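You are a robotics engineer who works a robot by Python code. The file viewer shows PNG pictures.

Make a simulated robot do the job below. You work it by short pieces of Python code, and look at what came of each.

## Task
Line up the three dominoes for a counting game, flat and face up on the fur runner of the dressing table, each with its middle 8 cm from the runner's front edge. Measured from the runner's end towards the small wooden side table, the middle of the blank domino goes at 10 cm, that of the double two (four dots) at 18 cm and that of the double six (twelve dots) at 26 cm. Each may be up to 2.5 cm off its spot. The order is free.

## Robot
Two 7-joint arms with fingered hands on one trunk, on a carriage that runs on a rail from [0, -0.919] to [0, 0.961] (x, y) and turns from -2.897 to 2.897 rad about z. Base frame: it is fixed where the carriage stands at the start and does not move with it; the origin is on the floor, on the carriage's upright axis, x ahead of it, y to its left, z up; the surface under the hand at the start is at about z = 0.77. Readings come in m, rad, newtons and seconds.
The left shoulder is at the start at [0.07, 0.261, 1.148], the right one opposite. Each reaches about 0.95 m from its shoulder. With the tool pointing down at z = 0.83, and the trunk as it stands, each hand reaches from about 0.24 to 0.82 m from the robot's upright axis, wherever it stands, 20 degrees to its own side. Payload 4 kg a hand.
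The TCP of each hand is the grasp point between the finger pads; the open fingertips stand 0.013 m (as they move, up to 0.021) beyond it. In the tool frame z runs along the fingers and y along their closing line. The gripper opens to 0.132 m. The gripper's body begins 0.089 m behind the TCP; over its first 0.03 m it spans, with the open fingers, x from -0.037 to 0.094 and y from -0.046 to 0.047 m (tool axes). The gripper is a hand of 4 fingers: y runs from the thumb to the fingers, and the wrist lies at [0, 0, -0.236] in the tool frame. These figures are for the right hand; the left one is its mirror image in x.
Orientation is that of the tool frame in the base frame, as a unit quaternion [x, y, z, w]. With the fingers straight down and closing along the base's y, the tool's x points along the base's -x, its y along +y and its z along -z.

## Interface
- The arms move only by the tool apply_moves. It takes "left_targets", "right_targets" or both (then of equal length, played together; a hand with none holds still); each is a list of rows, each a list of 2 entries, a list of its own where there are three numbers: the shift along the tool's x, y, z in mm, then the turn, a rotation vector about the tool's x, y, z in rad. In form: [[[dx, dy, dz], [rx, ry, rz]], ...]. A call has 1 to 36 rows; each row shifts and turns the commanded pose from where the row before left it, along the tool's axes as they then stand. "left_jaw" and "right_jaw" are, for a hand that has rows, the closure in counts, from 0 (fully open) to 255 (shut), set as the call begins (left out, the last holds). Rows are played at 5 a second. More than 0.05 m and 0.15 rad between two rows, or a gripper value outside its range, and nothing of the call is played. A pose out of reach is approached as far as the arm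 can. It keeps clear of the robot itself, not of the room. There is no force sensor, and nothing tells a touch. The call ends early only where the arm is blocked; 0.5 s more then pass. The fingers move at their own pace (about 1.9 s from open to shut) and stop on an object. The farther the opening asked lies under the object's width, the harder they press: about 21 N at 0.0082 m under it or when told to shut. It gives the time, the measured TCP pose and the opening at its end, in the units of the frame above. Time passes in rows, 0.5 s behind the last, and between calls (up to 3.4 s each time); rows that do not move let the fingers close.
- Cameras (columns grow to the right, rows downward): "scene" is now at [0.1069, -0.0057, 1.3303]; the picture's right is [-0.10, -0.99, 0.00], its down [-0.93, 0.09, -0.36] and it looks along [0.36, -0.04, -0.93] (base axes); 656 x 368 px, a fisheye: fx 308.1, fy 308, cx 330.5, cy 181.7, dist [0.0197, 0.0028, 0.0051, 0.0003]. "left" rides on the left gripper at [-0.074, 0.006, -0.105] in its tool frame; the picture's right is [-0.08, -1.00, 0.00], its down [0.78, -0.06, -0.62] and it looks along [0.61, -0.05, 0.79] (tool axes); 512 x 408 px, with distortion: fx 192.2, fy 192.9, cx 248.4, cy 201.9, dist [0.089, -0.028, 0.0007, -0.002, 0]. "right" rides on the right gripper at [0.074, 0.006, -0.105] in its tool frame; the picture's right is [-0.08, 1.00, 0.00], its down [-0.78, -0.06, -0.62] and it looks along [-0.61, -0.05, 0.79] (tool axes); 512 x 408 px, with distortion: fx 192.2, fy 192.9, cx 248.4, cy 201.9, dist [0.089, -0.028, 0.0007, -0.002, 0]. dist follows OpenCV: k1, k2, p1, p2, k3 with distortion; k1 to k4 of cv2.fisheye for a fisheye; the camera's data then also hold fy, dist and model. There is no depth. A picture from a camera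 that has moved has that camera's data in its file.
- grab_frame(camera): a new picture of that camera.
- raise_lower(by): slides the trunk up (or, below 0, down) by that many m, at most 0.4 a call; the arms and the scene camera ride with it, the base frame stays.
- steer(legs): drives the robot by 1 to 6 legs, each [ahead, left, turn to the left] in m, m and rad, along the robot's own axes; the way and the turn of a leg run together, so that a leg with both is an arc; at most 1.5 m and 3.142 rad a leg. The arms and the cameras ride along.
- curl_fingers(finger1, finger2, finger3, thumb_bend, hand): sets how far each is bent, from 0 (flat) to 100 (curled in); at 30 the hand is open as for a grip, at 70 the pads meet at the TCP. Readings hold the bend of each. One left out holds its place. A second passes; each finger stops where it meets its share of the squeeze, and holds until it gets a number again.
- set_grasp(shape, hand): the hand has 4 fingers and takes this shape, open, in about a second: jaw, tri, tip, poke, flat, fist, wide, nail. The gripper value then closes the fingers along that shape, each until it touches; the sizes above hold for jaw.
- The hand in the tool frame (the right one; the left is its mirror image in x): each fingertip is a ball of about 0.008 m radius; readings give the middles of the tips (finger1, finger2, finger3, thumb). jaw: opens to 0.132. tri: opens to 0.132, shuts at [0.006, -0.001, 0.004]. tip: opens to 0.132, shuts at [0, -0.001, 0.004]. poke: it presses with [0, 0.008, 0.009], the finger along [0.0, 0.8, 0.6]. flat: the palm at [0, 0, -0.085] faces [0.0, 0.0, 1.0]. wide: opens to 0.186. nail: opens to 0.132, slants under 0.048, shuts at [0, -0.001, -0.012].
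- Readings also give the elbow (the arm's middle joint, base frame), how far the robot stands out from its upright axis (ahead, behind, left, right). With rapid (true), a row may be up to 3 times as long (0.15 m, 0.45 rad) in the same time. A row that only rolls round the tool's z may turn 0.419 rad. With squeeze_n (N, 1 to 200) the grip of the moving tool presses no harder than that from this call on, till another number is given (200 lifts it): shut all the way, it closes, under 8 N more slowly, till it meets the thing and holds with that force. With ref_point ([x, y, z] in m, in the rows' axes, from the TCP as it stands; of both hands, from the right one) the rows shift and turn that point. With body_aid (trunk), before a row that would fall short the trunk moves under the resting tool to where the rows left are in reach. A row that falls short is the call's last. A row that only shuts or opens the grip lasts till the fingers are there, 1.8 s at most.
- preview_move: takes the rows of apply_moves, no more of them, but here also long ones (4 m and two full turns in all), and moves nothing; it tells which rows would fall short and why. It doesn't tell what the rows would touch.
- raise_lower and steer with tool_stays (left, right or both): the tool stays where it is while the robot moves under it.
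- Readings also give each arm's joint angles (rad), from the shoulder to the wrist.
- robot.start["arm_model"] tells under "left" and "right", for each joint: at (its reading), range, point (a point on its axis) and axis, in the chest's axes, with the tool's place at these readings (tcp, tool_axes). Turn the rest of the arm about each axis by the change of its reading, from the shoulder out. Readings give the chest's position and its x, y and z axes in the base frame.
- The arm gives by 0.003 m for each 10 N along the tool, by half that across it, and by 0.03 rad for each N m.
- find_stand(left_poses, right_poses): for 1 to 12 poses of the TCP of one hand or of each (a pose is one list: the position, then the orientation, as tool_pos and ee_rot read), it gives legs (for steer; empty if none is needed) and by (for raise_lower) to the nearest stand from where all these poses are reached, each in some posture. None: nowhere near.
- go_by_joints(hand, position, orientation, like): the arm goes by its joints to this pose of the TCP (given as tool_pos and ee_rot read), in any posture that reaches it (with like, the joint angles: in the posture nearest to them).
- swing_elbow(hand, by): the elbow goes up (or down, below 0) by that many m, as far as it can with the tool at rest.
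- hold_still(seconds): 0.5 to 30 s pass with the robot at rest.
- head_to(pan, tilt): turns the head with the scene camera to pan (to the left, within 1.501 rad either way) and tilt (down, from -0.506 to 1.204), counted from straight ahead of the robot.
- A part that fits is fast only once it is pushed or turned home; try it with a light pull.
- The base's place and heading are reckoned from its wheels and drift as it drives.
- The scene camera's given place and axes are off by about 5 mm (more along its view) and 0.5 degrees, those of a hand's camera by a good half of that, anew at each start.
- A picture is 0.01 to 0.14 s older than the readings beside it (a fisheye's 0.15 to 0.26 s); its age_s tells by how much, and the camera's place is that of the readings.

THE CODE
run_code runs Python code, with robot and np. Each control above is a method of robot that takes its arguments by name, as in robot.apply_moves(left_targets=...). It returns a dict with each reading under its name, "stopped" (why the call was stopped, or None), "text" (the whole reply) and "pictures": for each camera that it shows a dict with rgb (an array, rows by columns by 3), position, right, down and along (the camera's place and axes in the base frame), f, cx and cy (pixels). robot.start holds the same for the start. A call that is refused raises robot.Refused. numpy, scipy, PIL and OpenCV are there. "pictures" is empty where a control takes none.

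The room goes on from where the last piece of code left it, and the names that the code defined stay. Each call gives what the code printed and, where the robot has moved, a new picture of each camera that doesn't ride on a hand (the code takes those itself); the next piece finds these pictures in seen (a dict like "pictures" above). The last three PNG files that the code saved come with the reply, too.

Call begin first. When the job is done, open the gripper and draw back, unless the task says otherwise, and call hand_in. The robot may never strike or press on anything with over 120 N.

Request:
begin()

```text
The code runs in /workdir/runs/start0.
time: 0.0
left_tool_pos: [0.5953, 0.3056, 1.0578]
left_ee_rot: [0.0, 1.0, 0.0, 0.0]
left_finger_gap: 0.132
left_shape: jaw
left_bend: [30.0, 30.0, 30.0, 30.0]
left_fingertips: [[-0.0227, 0.0739, 0.0044], [-0.0002, 0.0738, 0.0051], [0.0229, 0.074, 0.0049], [0.0002, -0.0756, 0.0043]]
left_joint angles: [1.583, 0.764, -1.155, 1.351, -1.66, 1.986, -1.002]
left_elbow: [0.3592, 0.4985, 1.163]
right_tool_pos: [0.6401, -0.2011, 1.0606]
right_ee_rot: [0.0, 1.0, 0.0, 0.0]
right_finger_gap: 0.1319
right_shape: jaw
right_bend: [30.0, 30.0, 30.0, 30.0]
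right_fingertips: [[0.0234, 0.0739, 0.0051], [-0.0006, 0.0744, 0.0052], [-0.0229, 0.0738, 0.0054], [-0.0001, -0.0749, 0.0042]]
right_joint angles: [1.574, 0.471, -1.091, 1.143, -1.782, 2.009, 2.196]
right_elbow: [0.4147, -0.4039, 1.1646]
trunk travel left (down, up): [-0.625, 0.315]
robot x, y, heading: [0.0019, 0.0022, -0.001]
stands out: [0.733, 0.218, 1.171, 1.129]
chest position: [0.0008, -0.0004, 1.1479]
chest axes: [[1.0, 0.0, 0.0], [0.0, 1.0, 0.0], [0.0, 0.0, 1.0]]
head pan, tilt: [-0.099, 1.201]
at 0 s; pictures: scene
```

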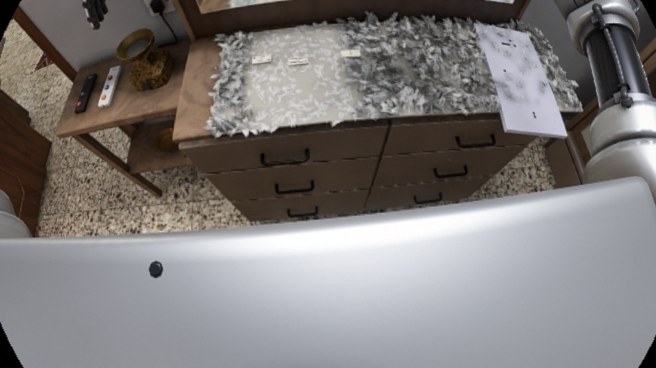

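```python
from PIL import Image
import cv2, json
print(robot.start.keys())
print(robot.start["arm_model"])
def save(p,name,scale=1,crop=None):
    a=p['rgb'] if isinstance(p,dict) else p
    im=Image.fromarray(a)
    if crop: im=im.crop(crop)
    if scale!=1: im=im.resize((int(im.width*scale),int(im.height*scale)),Image.BICUBIC)
    im.save(name)
def grab(c):
    r=robot.grab_frame(camera=c)
    return r['pictures'][c]
S=grab('scene');L=grab('left');R=grab('right')
print({k:v for k,v in S.items() if k!='rgb'})
print({k:v for k,v in L.items() if k!='rgb'})
save(S,'s.png',3,(150,0,600,200));save(L,'l.png',2);save(R,'r.png',2)
```

```text
dict_keys(['stopped', 'text', 'time', 'left_tool_pos', 'left_ee_rot', 'left_finger_gap', 'left_shape', 'left_bend', 'left_fingertips', 'left_joint angles', 'left_elbow', 'right_tool_pos', 'right_ee_rot', 'right_finger_gap', 'right_shape', 'right_bend', 'right_fingertips', 'right_joint angles', 'right_elbow', 'trunk travel left (down, up)', 'robot x, y, heading', 'stands out', 'chest position', 'chest axes', 'head pan, tilt', 'pictures', 'arm_model'])
{'left': {'at': [1.58371, 0.76463, -1.15558, 1.35019, -1.65928, 1.98618, -1.00182], 'range': [[-1.15192, 2.96706], [-0.40143, 2.56563], [-2.56563, 2.56563], [0.03491, 2.51327], [-2.86234, 2.86234], [-2.00713, 2.00713], [-3.00197, 3.00197]], 'point': [[0.07, 0.1879, 0.0], [0.07, 0.261, 0.0], [0.1507, 0.3384, 0.0011], [0.3585, 0.4983, 0.0164], [0.4578, 0.4718, 0.0565], [0.5961, 0.3066, 0.1472], [0.5961, 0.3066, 0.0922]], 'axis': [[0.0, -1.0, 0.0], [-0.0129, 0.0, 0.9999], [-0.7216, -0.6923, -0.0094], [0.2911, -0.2911, -0.9114], [-0.7709, 0.4928, -0.4036], [0.5387, 0.8425, -0.0001], [0.0001, 0.0001, 1.0]], 'slides': [False, False, False, False, False, False, False], 'tcp': [0.5961, 0.3065, -0.0891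], 'tool_axes': [[-1.0, -0.0002, 0.0001], [-0.0002, 1.0, -0.0001], [-0.0001, -0.0001, -1.0]]}, 'right': {'at': [1.57499, 0.47089, -1.09048, 1.14267, -1.78128, 2.00818, 2.19632], 'range': [[-1.15192, 2.96706], [-0.40143, 2.56563], [-2.56563, 2.56563], [0.03491, 2.51327], [-2.86234, 2.86234], [-2.00713, 2.00713], [-3.00197, 3.00197]], 'point': [[0.07, -0.188, 0.0], [0.07, -0.2611, 0.0], [0.1696, -0.3118, 0.0004], [0.4146, -0.4054, 0.0159], [0.5124, -0.3725, 0.0548], [0.6395, -0.2008, 0.1499], [0.6395, -0.2008, 0.0949]], 'axis': [[0.0, -1.0, 0.0], [0.0042, 0.0, -1.0], [0.8911, -0.4537, 0.0038], [-0.2134, -0.4118, 0.8859], [0.7343, 0.5305, 0.4235], [-0.5856, 0.8106, -0.0001], [0.0001, 0.0, -1.0]], 'slides': [False, False, False, False, False, False, False], 'tcp': [0.6395, -0.2008, -0.0864], 'tool_axes': [[-1.0, -0.0001, -0.0001], [-0.0001, 1.0, 0.0], [0.0001, 0.0, -1.0]]}}
{'position': array([ 0.1069, -0.0057,  1.3303]), 'right': array([-0.0999, -0.995 ,  0.    ]), 'down': array([-0.9274,  0.0931, -0.3624]), 'along': array([ 0.3606, -0.0362, -0.932 ]), 'f': 308.1, 'cx': 330.5, 'cy': 181.7, 'fy': 308.0, 'dist': array([0.0197, 0.0028, 0.0051, 0.0003]), 'model': 'fisheye', 'age_s': 0.175}
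{'position': array([0.6703, 0.3126, 1.1646]), 'right': array([ 7.860e-02, -9.969e-01, -3.000e-04]), 'down': array([-0.7847, -0.062 ,  0.6167]), 'along': array([-0.6148, -0.0482, -0.7872]), 'f': 192.2, 'cx': 248.4, 'cy': 201.9, 'fy': 192.9, 'dist': array([ 0.089 , -0.028 ,  0.0007, -0.002 ,  0.    ]), 'model': 'radial', 'age_s': 0.036}
at 0 s; pictures: s.png, l.png, r.png
```

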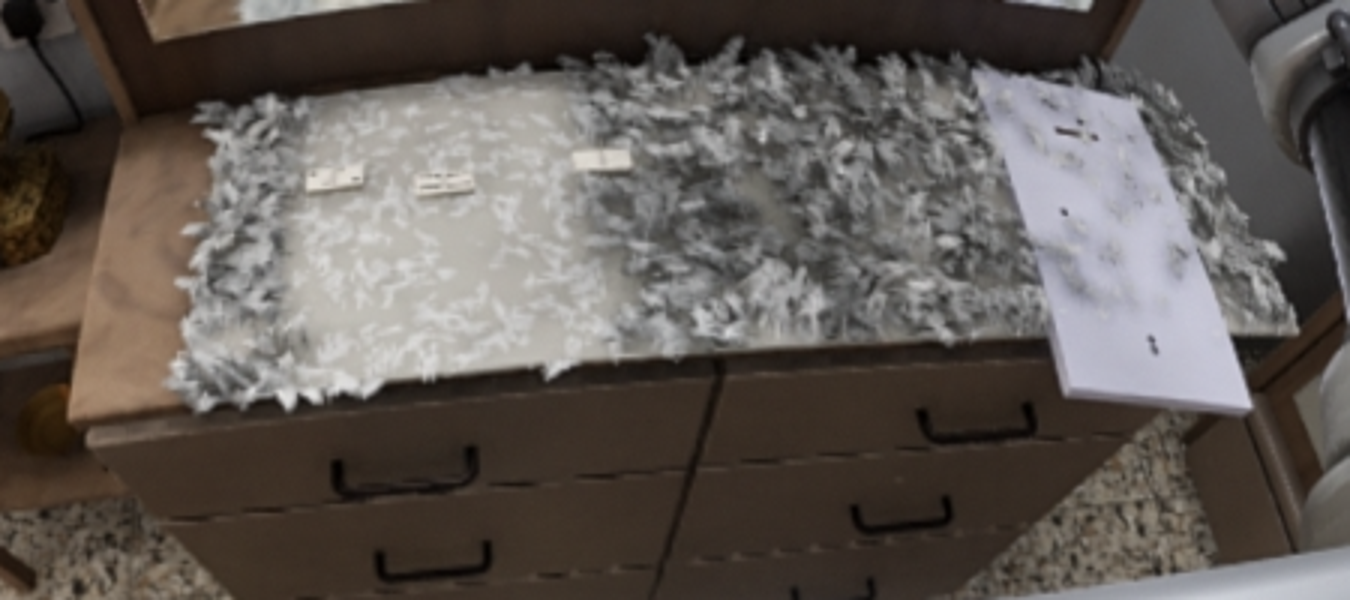

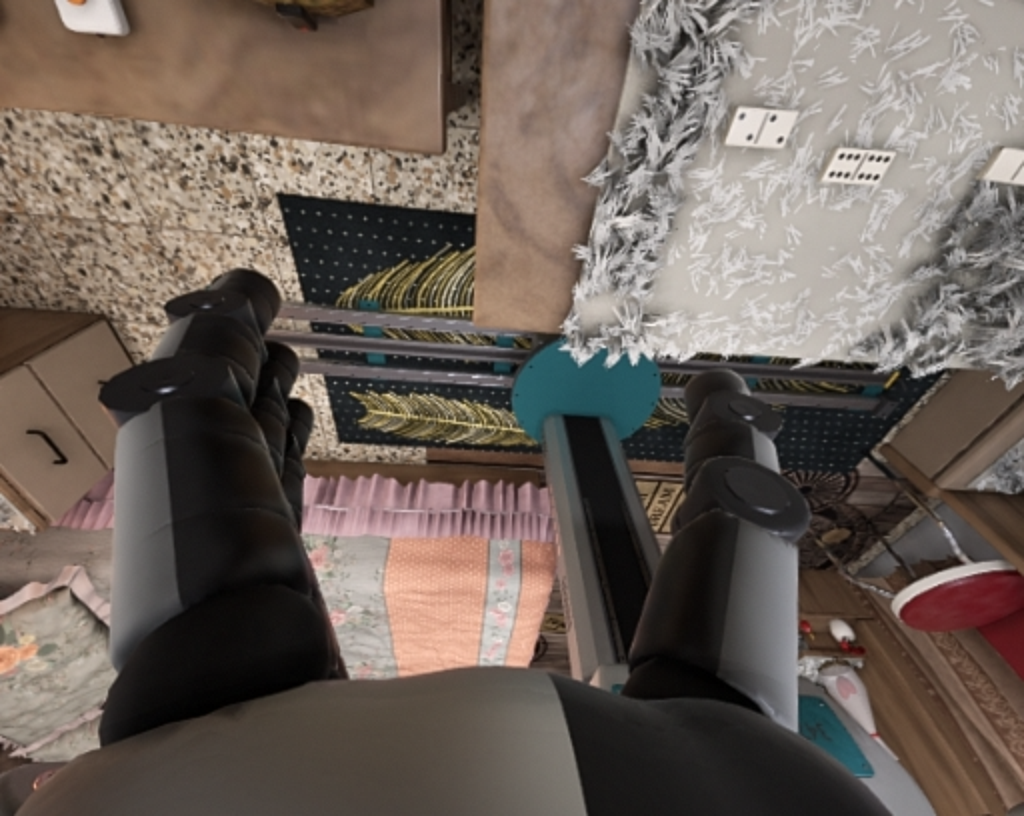

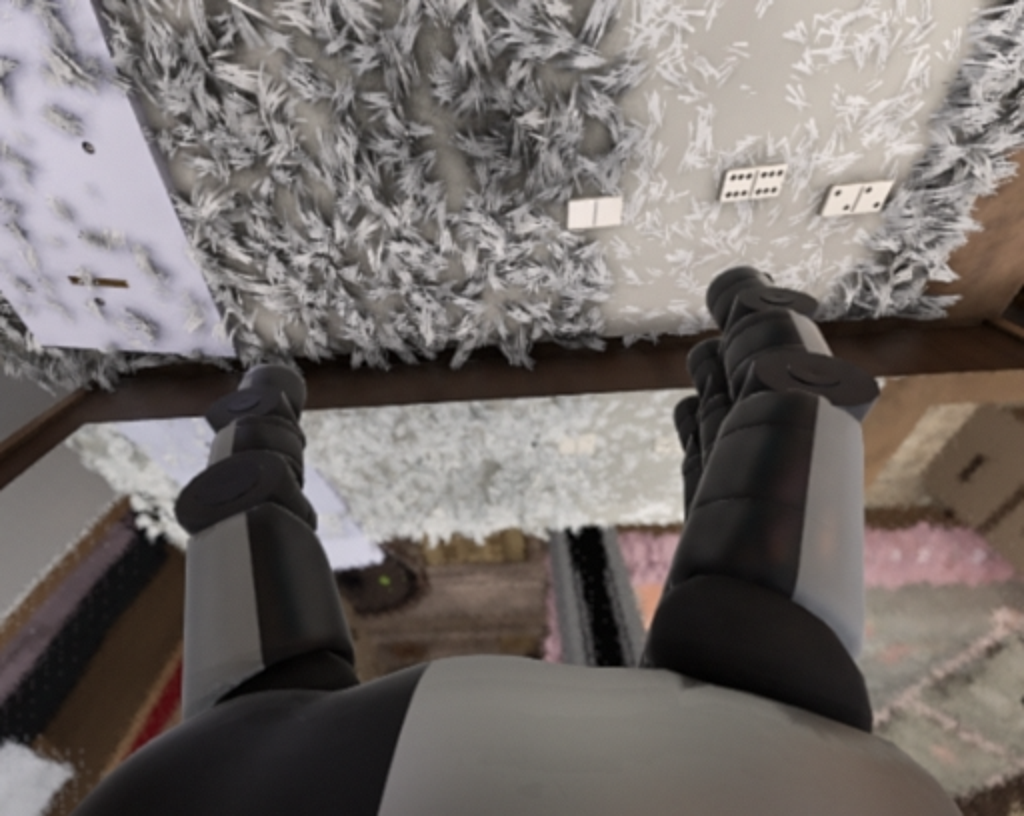

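```python
from scipy.spatial.transform import Rotation as Rot
def KD(p):
    K=np.array([[p['f'],0,p['cx']],[0,p.get('fy',p['f']),p['cy']],[0,0,1.]])
    return K,np.array(p['dist'],float)
def ray(p,uv):
    K,D=KD(p)
    pts=np.array(uv,float).reshape(-1,1,2)
    if p['model']=='fisheye': n=cv2.fisheye.undistortPoints(pts,K,D)
    else: n=cv2.undistortPointsIter(pts,K,D,None,None,(3,100,1e-9))
    n=n.reshape(-1,2)
    d=n[:,:1]*p['right']+n[:,1:]*p['down']+p['along']
    return d/np.linalg.norm(d,axis=1,keepdims=True)
def onz(p,uv,z):
    d=ray(p,uv);o=np.array(p['position'])
    return o+d*((z-o[2])/d[:,2:])
def proj(p,P):
    K,D=KD(p)
    P=np.array(P,float).reshape(-1,3)-p['position']
    c=np.stack([P@p['right'],P@p['down'],P@p['along']],1)
    if p['model']=='fisheye': uv,_=cv2.fisheye.projectPoints(c.reshape(-1,1,3),np.zeros(3),np.zeros(3),K,D)
    else: uv,_=cv2.projectPoints(c.reshape(-1,1,3),np.zeros(3),np.zeros(3),K,D)
    return uv.reshape(-1,2)
def tri(obs):
    A=np.zeros((3,3));b=np.zeros(3)
    rs=[]
    for p,uv in obs:
        d=ray(p,uv)[0];M=np.eye(3)-np.outer(d,d);A+=M;b+=M@p['position'];rs.append((M,p['position']))
    X=np.linalg.solve(A,b)
    return X,[np.linalg.norm(M@(X-o)) for M,o in rs]
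np.set_printoptions(precision=4,suppress=True)
def s3(u,v): return ((u+.5)/3-.5+150,(v+.5)/3-.5)
def h2(u,v): return ((u+.5)/2-.5,(v+.5)/2-.5)
print('two',tri([(S,s3(335,177)),(L,h2(761,128)),(R,h2(857,198))]))
print('six',tri([(S,s3(443,182)),(L,h2(858,166)),(R,h2(753,183))]))
print('blank',tri([(S,s3(602,159)),(R,h2(595,212))]))
print('two',tri([(L,h2(761,128)),(R,h2(857,198))]))
print('six',tri([(L,h2(858,166)),(R,h2(753,183))]))
def ortho(p,z,x0,x1,y0,y1,res=0.001):
    xs=np.arange(x1,x0,-res);ys=np.arange(y1,y0,-res)
    X,Y=np.meshgrid(xs,ys,indexing='ij')
    P=np.stack([X,Y,np.full_like(X,z)],-1).reshape(-1,3)
    uv=proj(p,P)
    d=P-p['position'];d/=np.linalg.norm(d,axis=1,keepdims=True)
    bad=(d@p['along'])<(0.2 if p['model']=='fisheye' else 0.5)
    uv[bad]=-100
    uv=uv.reshape(X.shape+(2,)).astype(np.float32)
    return cv2.remap(p['rgb'],uv[...,0],uv[...,1],cv2.INTER_CUBIC)
def grid(im,x0,x1,y0,y1,res,step=0.05):
    im=im.copy()
    for x in np.arange(np.ceil(x0/step)*step,x1,step):
        r=int(round((x1-x)/res)); 
        ov=im.copy();cv2.line(ov,(0,r),(im.shape[1],r),(255,0,0),1);im=cv2.addWeighted(ov,.4,im,.6,0)
        cv2.putText(im,'%.2f'%x,(2,r-2),0,0.45,(255,255,0),1)
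    for y in np.arange(np.ceil(y0/step)*step,y1,step):
        c=int(round((y1-y)/res))
        ov=im.copy();cv2.line(ov,(c,0),(c,im.shape[0]),(255,0,0),1);im=cv2.addWeighted(ov,.4,im,.6,0)
        cv2.putText(im,'%.2f'%y,(c+2,12),0,0.45,(255,255,0),1)
    return im
box=(0.35,0.85,-0.3,0.45)
for nm,p in (('s',S),('l',L),('r',R)):
    save(grid(ortho(p,0.775,*box,res=0.00075),*box,0.00075),'o'+nm+'.png')
```

```text
two (array([0.6615, 0.1078, 0.7834]), [np.float64(0.0037034467731745626), np.float64(0.0024036271640453196), np.float64(0.003139256211024605)])
six (array([0.6417, 0.0184, 0.7833]), [np.float64(0.004126251958652644), np.float64(0.002918051769631793), np.float64(0.0026478455325211776)])
blank (array([ 0.6552, -0.1106,  0.7776]), [np.float64(0.0007741327165124731), np.float64(0.0007741327165126337)])
two (array([0.6625, 0.1065, 0.7866]), [np.float64(0.0014620575766898698), np.float64(0.0014620575766898514)])
six (array([0.6426, 0.0166, 0.7862]), [np.float64(0.0011629612362082675), np.float64(0.0011629612362083837)])
at 0 s; pictures: os.png, ol.png, or.png
```

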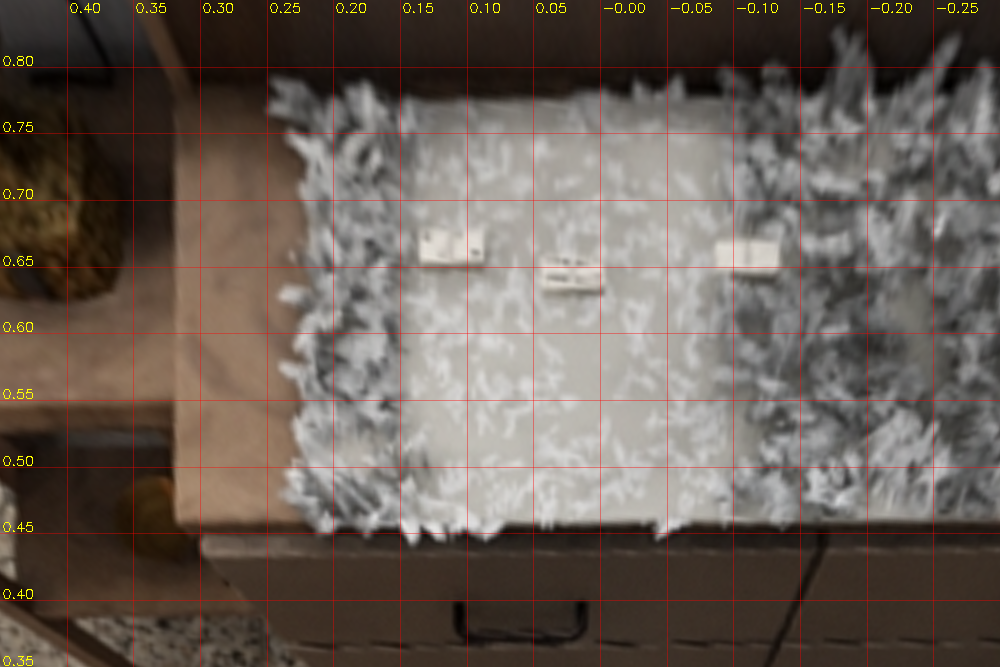

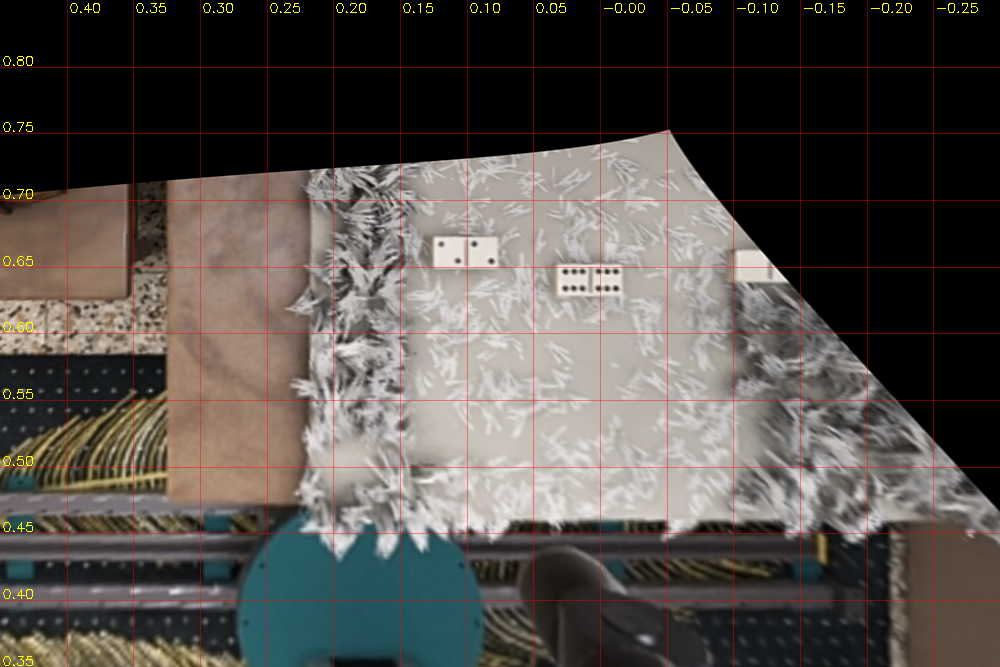

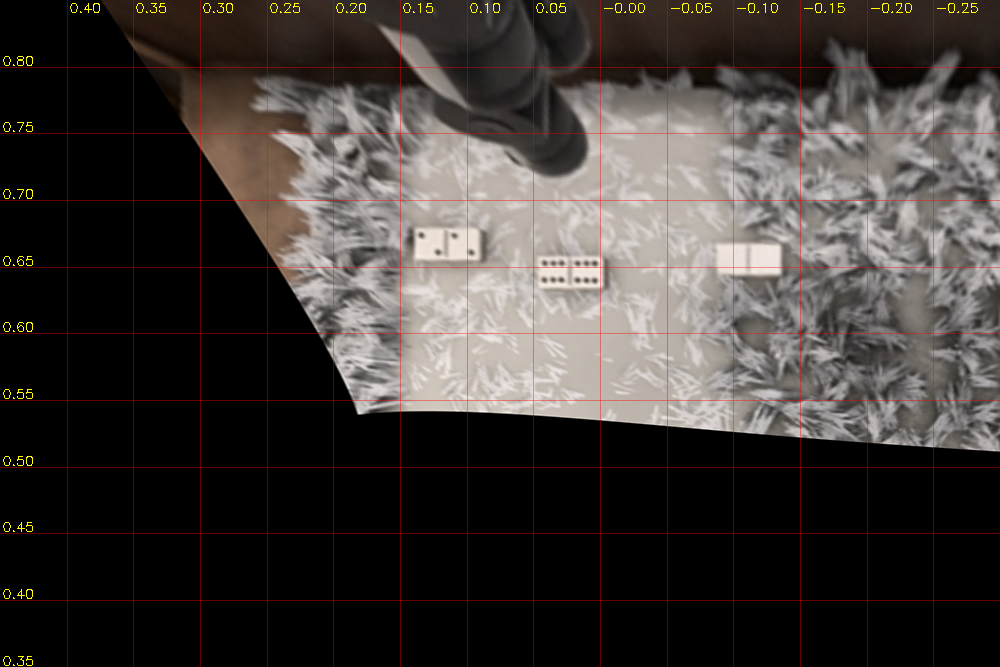

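```python
st=dict(robot.start)
def upd(r):
    for k,v in r.items():
        if k!='pictures': st[k]=v
    return r
def pose(h): return np.array(st[h+'_tool_pos'],float),Rot.from_quat(st[h+'_ee_rot'])
R0=Rot.from_quat([0,1,0,0])
def yawR(deg): return Rot.from_euler('z',deg,degrees=True)*R0
def rows_to(p0,r0,p1,r1,step=0.03,astep=0.12,n=None):
    p0=np.array(p0,float);p1=np.array(p1,float)
    rv=(r0.inv()*r1).as_rotvec()
    if n is None: n=max(1,int(np.ceil(max(np.linalg.norm(p1-p0)/step,np.linalg.norm(rv)/astep))))
    rows=[];r=r0
    for i in range(n):
        d=r.inv().apply((p1-p0)/n)*1000
        rows.append([[float(x) for x in d],[float(x) for x in rv/n]])
        r=r*Rot.from_rotvec(rv/n)
    return rows
for h in ('left','right'):
    p,r=pose(h)
    wps=[(0.655,-0.11,0.90),(0.655,-0.11,0.79),(0.54,0.118,0.79),(0.66,0.107,0.79),(0.54,-0.042,0.79)]
    rows=[]
    for w in wps:
        rows+=rows_to(p,r,w,yawR(90),n=2);p=np.array(w);r=yawR(90)
    try:
        print(h,robot.preview_move(**{h+'_targets':rows})['text'])
    except robot.Refused as e: print(h,e)
```

```text
left left hand would fall short: row 2, 3, 4, 5 (row 2: the arm would meet the other arm; short by 0.019 m and 0.07 rad; another posture of the arm reaches the last pose; with body_aid the robot looks for a place from which the rows are in reach)
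left fingertips at the last pose, as now bent (base frame): [[0.467, -0.018, 0.786], [0.467, -0.041, 0.786], [0.467, -0.064, 0.786], [0.617, -0.041, 0.787]]
right every row is in reach
right fingertips at the last pose, as now bent (base frame): [[0.465, -0.065, 0.786], [0.465, -0.042, 0.786], [0.465, -0.019, 0.786], [0.614, -0.042, 0.787]]
at 0 s; pictures: scene
```

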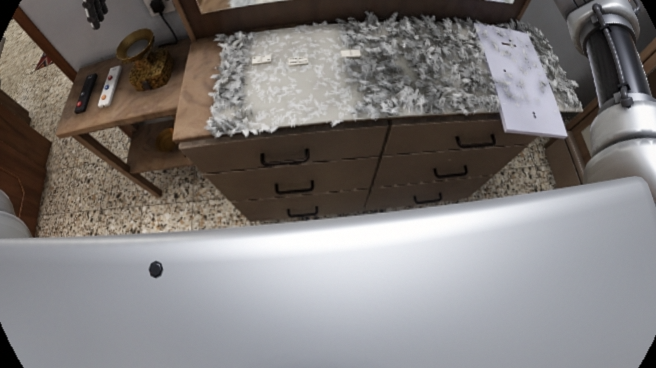

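```python
def move(h,p1,r1=None,jaw=None,step=0.03,n=None,extra=0,**kw):
    p0,r0=pose(h)
    if r1 is None: r1=r0
    rows=rows_to(p0,r0,p1,r1,step=step,n=n)+[[[0,0,0],[0,0,0]]]*extra
    a={h+'_targets':rows}
    if jaw is not None: a[h+'_jaw']=int(jaw)
    r=upd(robot.apply_moves(**a,**kw))
    p,q=pose(h)
    print(h,'->',p,'err',(p-np.array(p1))*1000,'rot err',(q*r1.inv()).as_rotvec(),'gap',st[h+'_finger_gap'],'stopped',r['stopped'])
    return r
r=move('right',(0.62,-0.13,1.0),yawR(90))
print(r['text'])
r=upd(robot.set_grasp(shape='nail',hand='right'))
print(r['text'])
R1=grab('right');save(R1,'r.png',2)
```

```text
right -> [ 0.6198 -0.1295  1.0009] err [-0.2  0.5  0.9] rot err [-0.0014 -0.0014  0.0028] gap 0.1319 stopped None
time: 3.3
left_tool_pos: [0.5953, 0.3056, 1.0578]
left_ee_rot: [0.0, 1.0, 0.0, 0.0]
left_finger_gap: 0.132
left_shape: jaw
left_bend: [30.0, 30.0, 30.0, 30.0]
left_fingertips: [[-0.0227, 0.0739, 0.0044], [-0.0002, 0.0738, 0.0051], [0.0229, 0.074, 0.0049], [0.0002, -0.0756, 0.0043]]
left_joint angles: [1.581, 0.766, -1.155, 1.353, -1.66, 1.983, -1.002]
left_elbow: [0.3599, 0.4967, 1.1656]
right_tool_pos: [0.6198, -0.1295, 1.0009]
right_ee_rot: [0.708, -0.706, 0.001, 0.0]
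right_finger_gap: 0.1319
right_shape: jaw
right_bend: [30.0, 30.0, 30.0, 30.0]
right_fingertips: [[0.0234, 0.0739, 0.0051], [-0.0006, 0.0744, 0.0052], [-0.0229, 0.0738, 0.0054], [-0.0001, -0.0749, 0.0042]]
right_joint angles: [1.644, 0.433, -1.436, 1.243, -1.564, 1.749, 0.812]
right_elbow: [0.4193, -0.39, 1.1764]
right joints allow a turn about the tool's z of: [2.094, -3.665]
trunk travel left (down, up): [-0.625, 0.315]
robot x, y, heading: [0.0019, 0.0022, -0.001]
stands out: [0.716, 0.218, 1.171, 1.129]
chest position: [-0.001, -0.0011, 1.1495]
chest axes: [[1.0, 0.0, 0.0], [0.0, 1.0, 0.0], [0.0, 0.0, 1.0]]
head pan, tilt: [-0.099, 1.201]
time: 4.2
left_tool_pos: [0.5953, 0.3056, 1.0578]
left_ee_rot: [0.0, 1.0, 0.0, 0.0]
left_finger_gap: 0.132
left_shape: jaw
left_bend: [30.0, 30.0, 30.0, 30.0]
left_fingertips: [[-0.0227, 0.0739, 0.0044], [-0.0002, 0.0738, 0.0051], [0.0229, 0.074, 0.0049], [0.0002, -0.0756, 0.0043]]
left_joint angles: [1.581, 0.766, -1.155, 1.353, -1.66, 1.983, -1.002]
left_elbow: [0.3599, 0.4967, 1.1656]
right_tool_pos: [0.6199, -0.1294, 1.0011]
right_ee_rot: [-0.707, 0.707, -0.001, 0.0]
right_finger_gap: 0.132
right_shape: nail
right_bend: [4.0, 30.0, 4.0, 25.0]
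right_fingertips: [[0.0236, 0.0996, -0.0099], [-0.0006, 0.0744, 0.0052], [-0.0231, 0.1004, -0.0096], [0.0003, -0.0767, 0.004]]
right_joint angles: [1.644, 0.433, -1.436, 1.241, -1.562, 1.749, 0.813]
right_elbow: [0.4193, -0.39, 1.1764]
trunk travel left (down, up): [-0.625, 0.315]
robot x, y, heading: [0.0019, 0.0022, -0.001]
stands out: [0.717, 0.219, 1.171, 1.129]
chest position: [-0.001, -0.0011, 1.1495]
chest axes: [[1.0, 0.0, 0.0], [0.0, 1.0, 0.0], [0.0, 0.0, 1.0]]
head pan, tilt: [-0.099, 1.201]
at 4 s; pictures: scene, r.png
```

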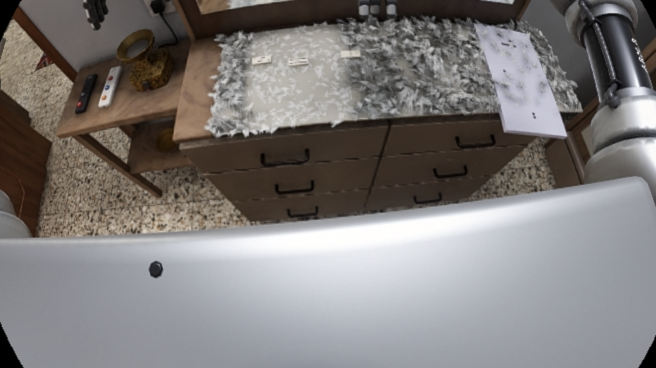

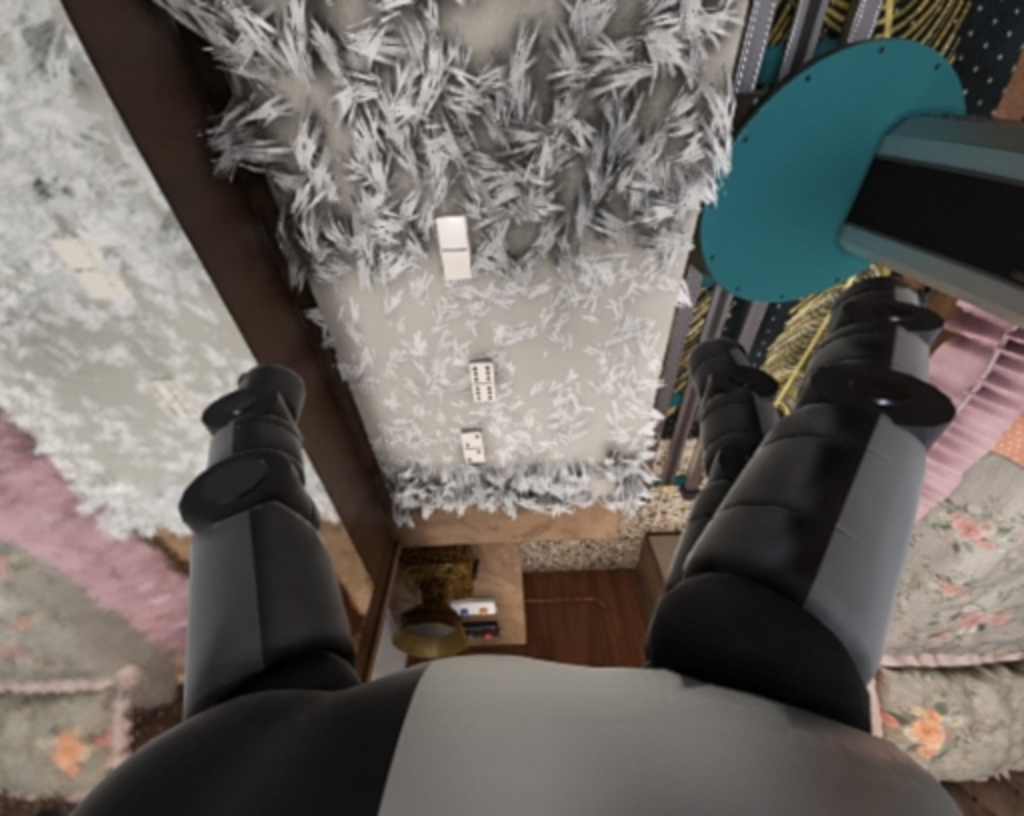

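```python
views=[]
r=move('right',(0.655,-0.11,0.90),yawR(90),jaw=185,extra=3)
print(st['right_fingertips'],st['right_bend'])
V1=grab('right');save(V1,'r1.png',2)
r=move('right',(0.60,-0.06,0.87),yawR(90),extra=1)
V2=grab('right');save(V2,'r2.png',2)
r=move('right',(0.65,0.02,0.87),yawR(90),extra=1)
V3=grab('right');save(V3,'r3.png',2)
```

```text
right -> [ 0.6542 -0.1114  0.8994] err [-0.8 -1.4 -0.6] rot err [-0.0014 -0.0042  0.    ] gap 0.0455 stopped None
[[0.0232, 0.1026, -0.0113], [0.0, 0.0271, -0.0116], [-0.0231, 0.1019, -0.011], [-0.0002, -0.0301, -0.0121]] [1.0, 63.0, 1.0, 42.0]
right -> [ 0.5987 -0.0581  0.8695] err [-1.3  1.9 -0.5] rot err [0.0042 0.0042 0.    ] gap 0.037 stopped None
right -> [0.6496 0.0193 0.8707] err [-0.4 -0.7  0.7] rot err [-0.0014  0.0014 -0.0014] gap 0.037 stopped None
at 9 s; pictures: scene, r1.png, r2.png, r3.png
```

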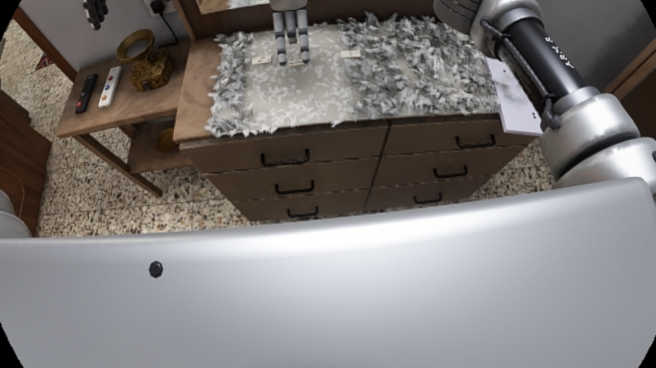

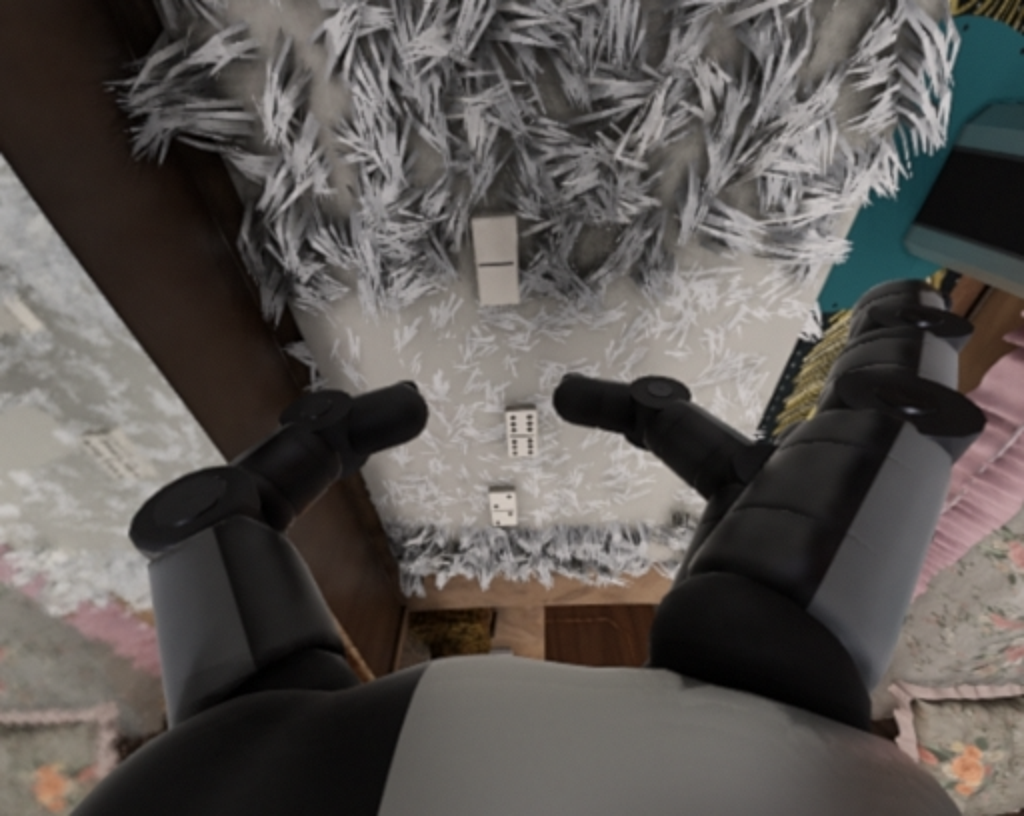

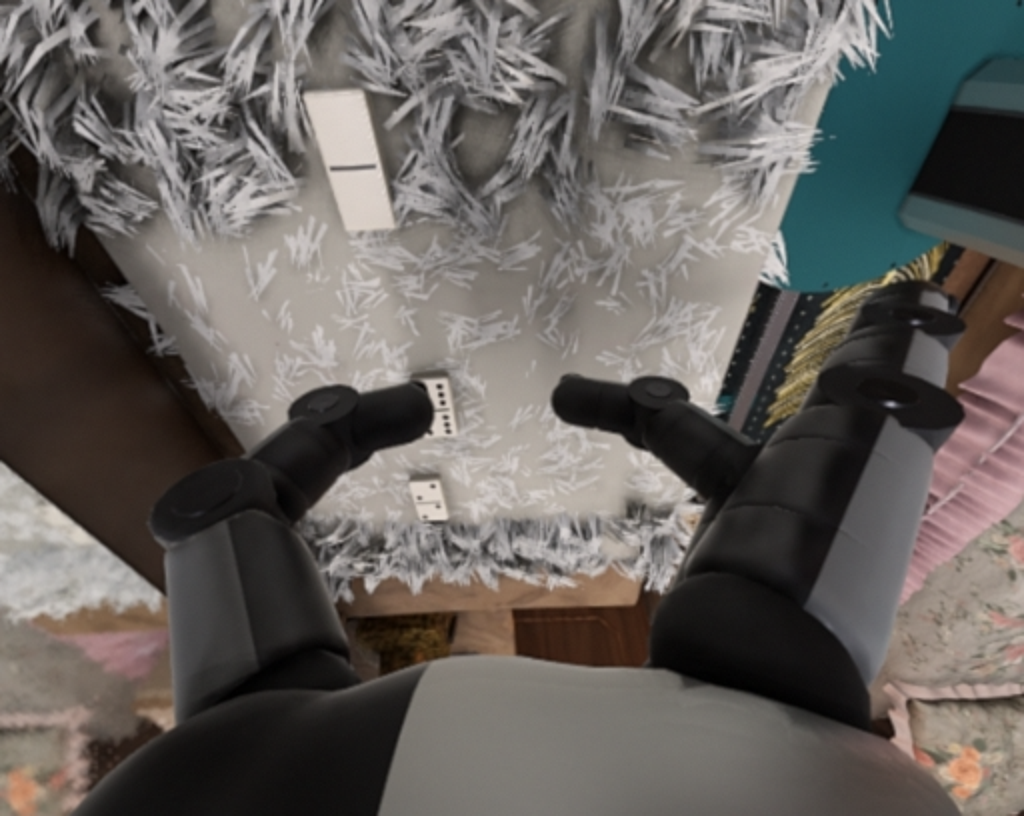

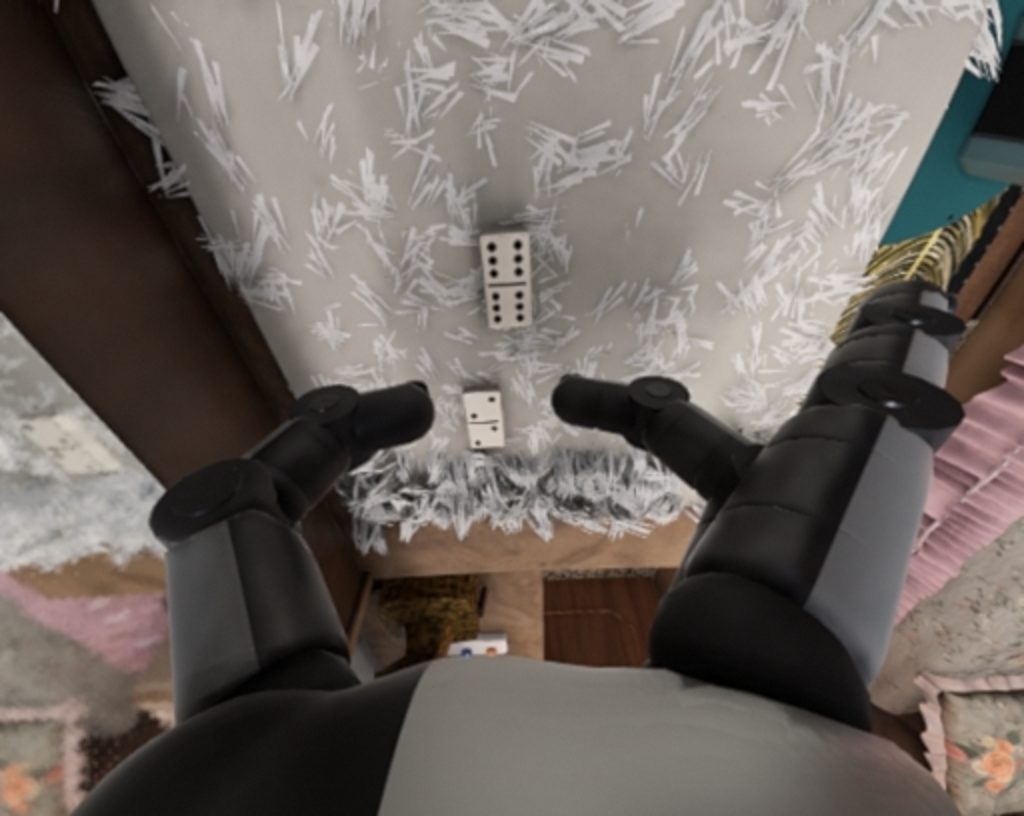

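```python
def ncc(a,b):
    a=cv2.cvtColor(a,cv2.COLOR_RGB2GRAY).astype(float);b=cv2.cvtColor(b,cv2.COLOR_RGB2GRAY).astype(float)
    a=cv2.GaussianBlur(a,(0,0),1)-cv2.GaussianBlur(a,(0,0),8);b=cv2.GaussianBlur(b,(0,0),1)-cv2.GaussianBlur(b,(0,0),8)
    return (a*b).sum()/np.sqrt((a*a).sum()*(b*b).sum())
def sweep(p,q,box,zs=np.arange(0.76,0.80,0.001)):
    sc=[ncc(ortho(p,z,*box),ortho(q,z,*box)) for z in zs]
    i=int(np.argmax(sc));return round(zs[i],4),round(sc[i],2)
bx=(0.52,0.72,-0.07,-0.02)
for n,(p,q) in dict(v12=(V1,V2),v23=(V2,V3),v13=(V1,V3),r1v3=(R1,V3),r1v2=(R1,V2),Rv3=(R,V3),Lv3=(L,V3),LR=(L,R)).items():
    print(n,sweep(p,q,bx), sweep(p,q,(0.628,0.656,-0.01,0.046)),sweep(p,q,(0.638,0.67,-0.14,-0.08)))
print('blank',tri([(V1,h2(495.5,264)),(V2,h2(352,167.5)),(R1,h2(454,249)),(R,h2(595,212))]))
print('six',tri([(V1,h2(522,434)),(V3,h2(508,284)),(R1,h2(483,382)),(R,h2(753,183))]))
print('two',tri([(V1,h2(503,508)),(V3,h2(484,422)),(V2,h2(429,501)),(R,h2(857,198))]))
box=(0.42,0.80,-0.2,0.3)
save(grid(ortho(V2,0.783,*box,res=0.0005),*box,0.0005),'o1.png')
save(grid(ortho(V3,0.783,*box,res=0.0005),*box,0.0005),'o2.png')
save(grid(ortho(V1,0.783,*box,res=0.0005),*box,0.0005),'o3.png')
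```

```text
v12 (np.float64(0.776), np.float64(0.35)) (np.float64(0.786), np.float64(0.47)) (np.float64(0.788), np.float64(0.96))
code6:5: RuntimeWarning: invalid value encountered in scalar divide
  return (a*b).sum()/np.sqrt((a*a).sum()*(b*b).sum())
v23 (np.float64(0.778), np.float64(0.86)) (np.float64(0.785), np.float64(0.54)) (np.float64(0.79), np.float64(nan))
v13 (np.float64(0.779), np.float64(0.36)) (np.float64(0.787), np.float64(0.85)) (np.float64(0.79), np.float64(nan))
r1v3 (np.float64(0.781), np.float64(0.79)) (np.float64(0.79), np.float64(0.82)) (np.float64(0.79), np.float64(nan))
r1v2 (np.float64(0.774), np.float64(0.76)) (np.float64(0.771), np.float64(0.73)) (np.float64(0.784), np.float64(0.91))
Rv3 (np.float64(0.776), np.float64(0.38)) (np.float64(0.781), np.float64(0.94)) (np.float64(0.79), np.float64(nan))
Lv3 (np.float64(0.778), np.float64(0.24)) (np.float64(0.798), np.float64(-0.12)) (np.float64(0.79), np.float64(nan))
LR (np.float64(0.778), np.float64(0.3)) (np.float64(0.796), np.float64(0.5)) (np.float64(0.765), np.float64(0.38))
blank (array([ 0.6544, -0.1123,  0.7864]), [np.float64(0.0005375437205739188), np.float64(0.00026118105121880267), np.float64(0.0014300754938958943), np.float64(0.0017440039171951619)])
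six (array([0.6445, 0.0177, 0.7855]), [np.float64(0.0003930678544809755), np.float64(0.0003661040841162835), np.float64(0.0010437707032356), np.float64(0.0009155935714903434)])
two (array([0.6653, 0.1092, 0.7842]), [np.float64(0.000498671566079276), np.float64(0.001012089112367671), np.float64(0.0004950537656172842), np.float64(0.0009891933299382876)])
at 9 s; pictures: o1.png, o2.png, o3.png
```

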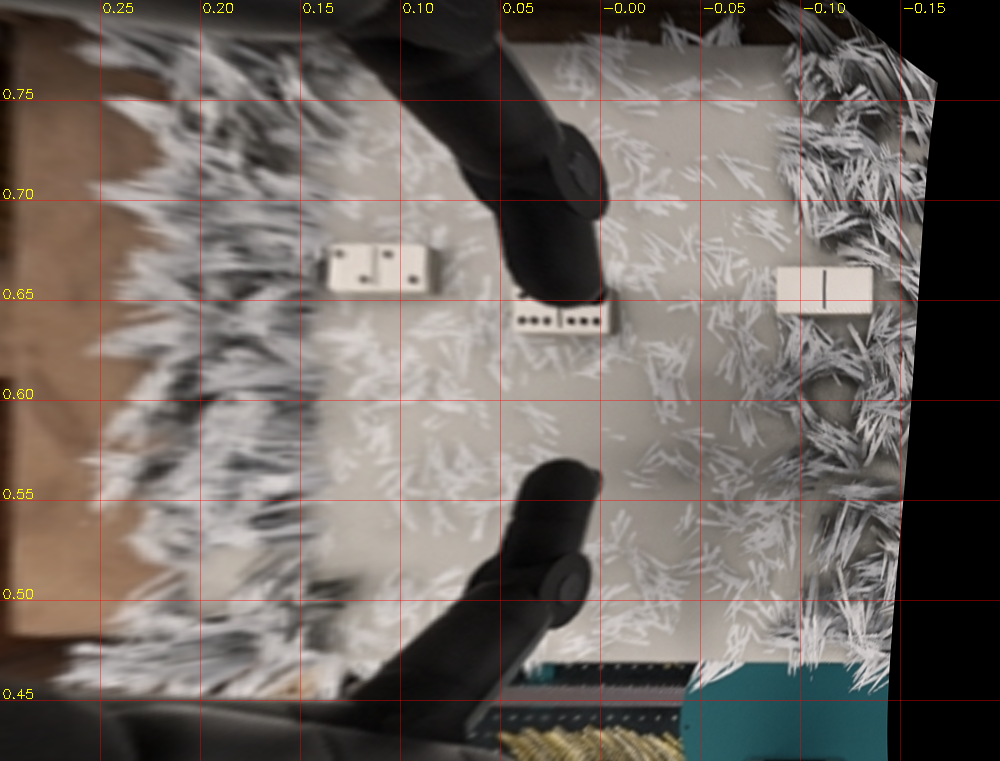

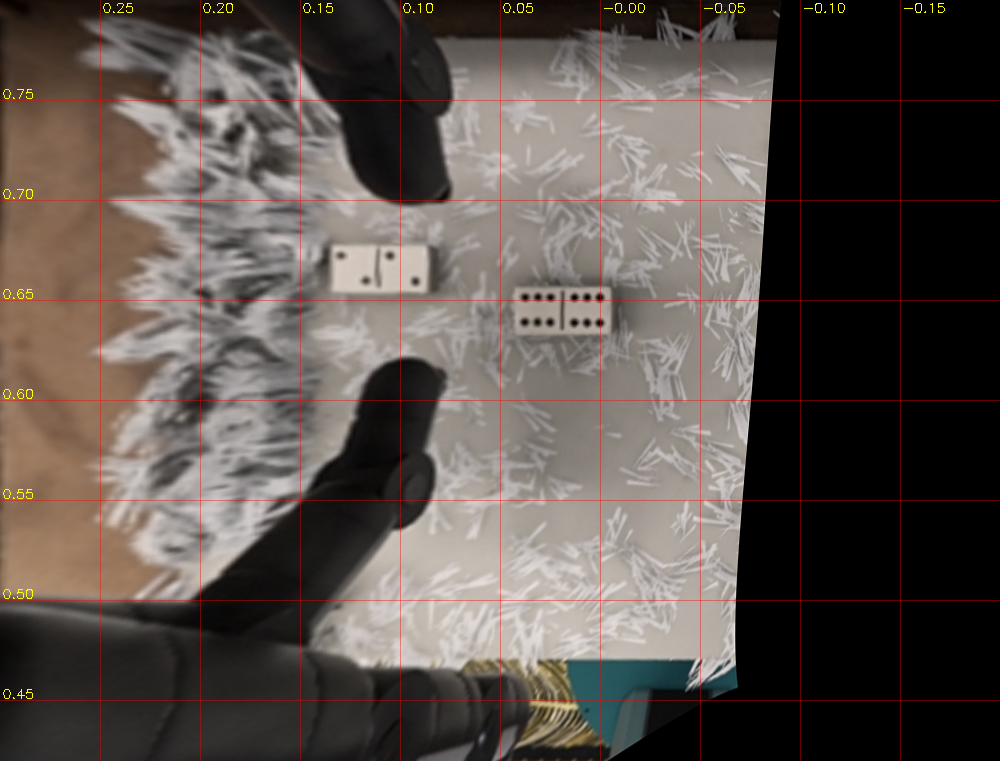

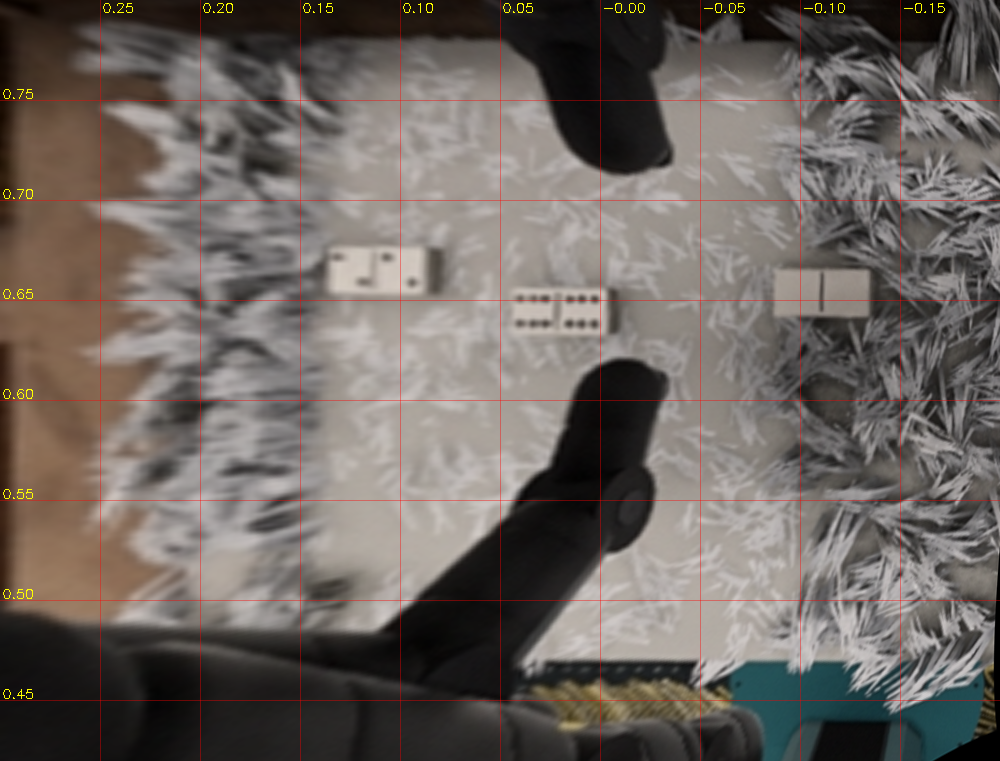

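```python
def tips(h='right'):
    p,r=pose(h);return p+r.apply(np.array(st[h+'_fingertips']))
def show(p,name,pts=(),crop=(150,110,350,270),scale=5):
    im=Image.fromarray(p['rgb']).crop(crop);im=np.array(im.resize((im.width*scale,im.height*scale),Image.BICUBIC))
    for P in pts:
        u,v=proj(p,P)[0];cv2.circle(im,(int((u-crop[0]+.5)*scale),int((v-crop[1]+.5)*scale)),4,(255,0,0),-1)
    Image.fromarray(im).save(name)
six=np.array([0.6445,0.0177,0.7855])
r=move('right',(six[0]-0.001,six[1],0.815),yawR(90),jaw=188,step=0.015,extra=3)
print(st['right_fingertips'],tips())
V4=grab('right');show(V4,'r1.png',list(tips())+[six]);save(V4,'r2.png',2)
```

```text
right -> [0.6461 0.018  0.8149] err [ 2.6  0.3 -0.1] rot err [-0.0014  0.0014  0.    ] gap 0.0349 stopped None
[[0.023, 0.102, -0.0118], [0.0, 0.0242, -0.0114], [-0.0238, 0.1002, -0.0103], [0.0005, -0.0273, -0.0118]] [[ 0.5441 -0.005   0.8269]
 [ 0.6219  0.018   0.8263]
 [ 0.5459  0.0418  0.8253]
 [ 0.6734  0.0175  0.8267]]
at 10 s; pictures: scene, r1.png, r2.png
```

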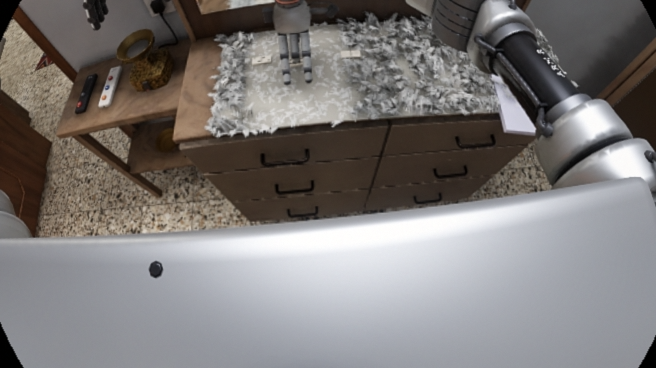

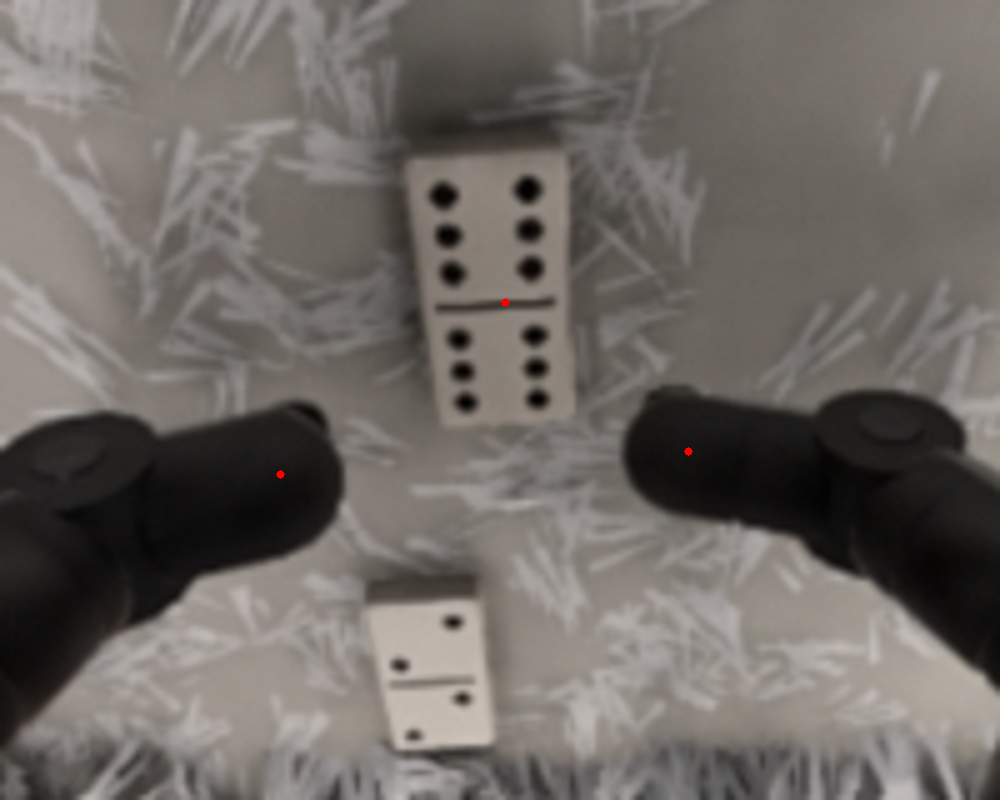

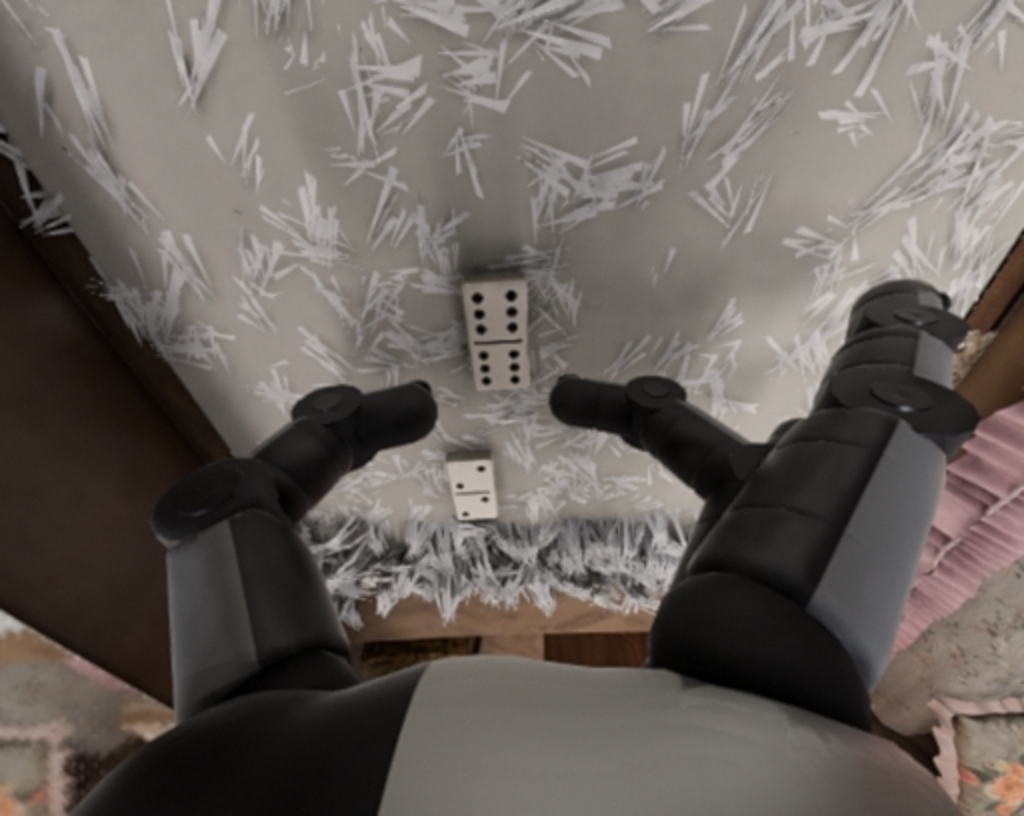

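```python
def c5(u,v,crop=(150,110),s=5): return ((u+.5)/s-.5+crop[0],(v+.5)/s-.5+crop[1])
print(tri([(V4,c5(495,305)),(V1,h2(522,434)),(V3,h2(508,284)),(V2,h2(441,410))][:3]))
print(onz(V4,[c5(495,305),c5(410,158),c5(567,149),c5(441,427),c5(574,417)],0.7855))
r=move('right',(0.644,0.018,0.792),yawR(90),step=0.008,extra=2)
print(tips())
V5=grab('right');show(V5,'r1.png',list(tips()))
```

```text
(array([0.6449, 0.0179, 0.7858]), [np.float64(0.001184221632217582), np.float64(0.000733683371307477), np.float64(0.0004689441324531549)])
[[ 0.6461  0.0182  0.7855]
 [ 0.6564 -0.0063  0.7855]
 [ 0.6339 -0.0058  0.7855]
 [ 0.6574  0.0414  0.7855]
 [ 0.6341  0.041   0.7855]]
right -> [0.6423 0.0168 0.7917] err [-1.7 -1.2 -0.3] rot err [-0.0014  0.0014  0.    ] gap 0.0349 stopped None
[[ 0.5403 -0.0062  0.8037]
 [ 0.6181  0.0168  0.8031]
 [ 0.5421  0.0406  0.8021]
 [ 0.6696  0.0163  0.8035]]
at 11 s; pictures: scene, r1.png
```

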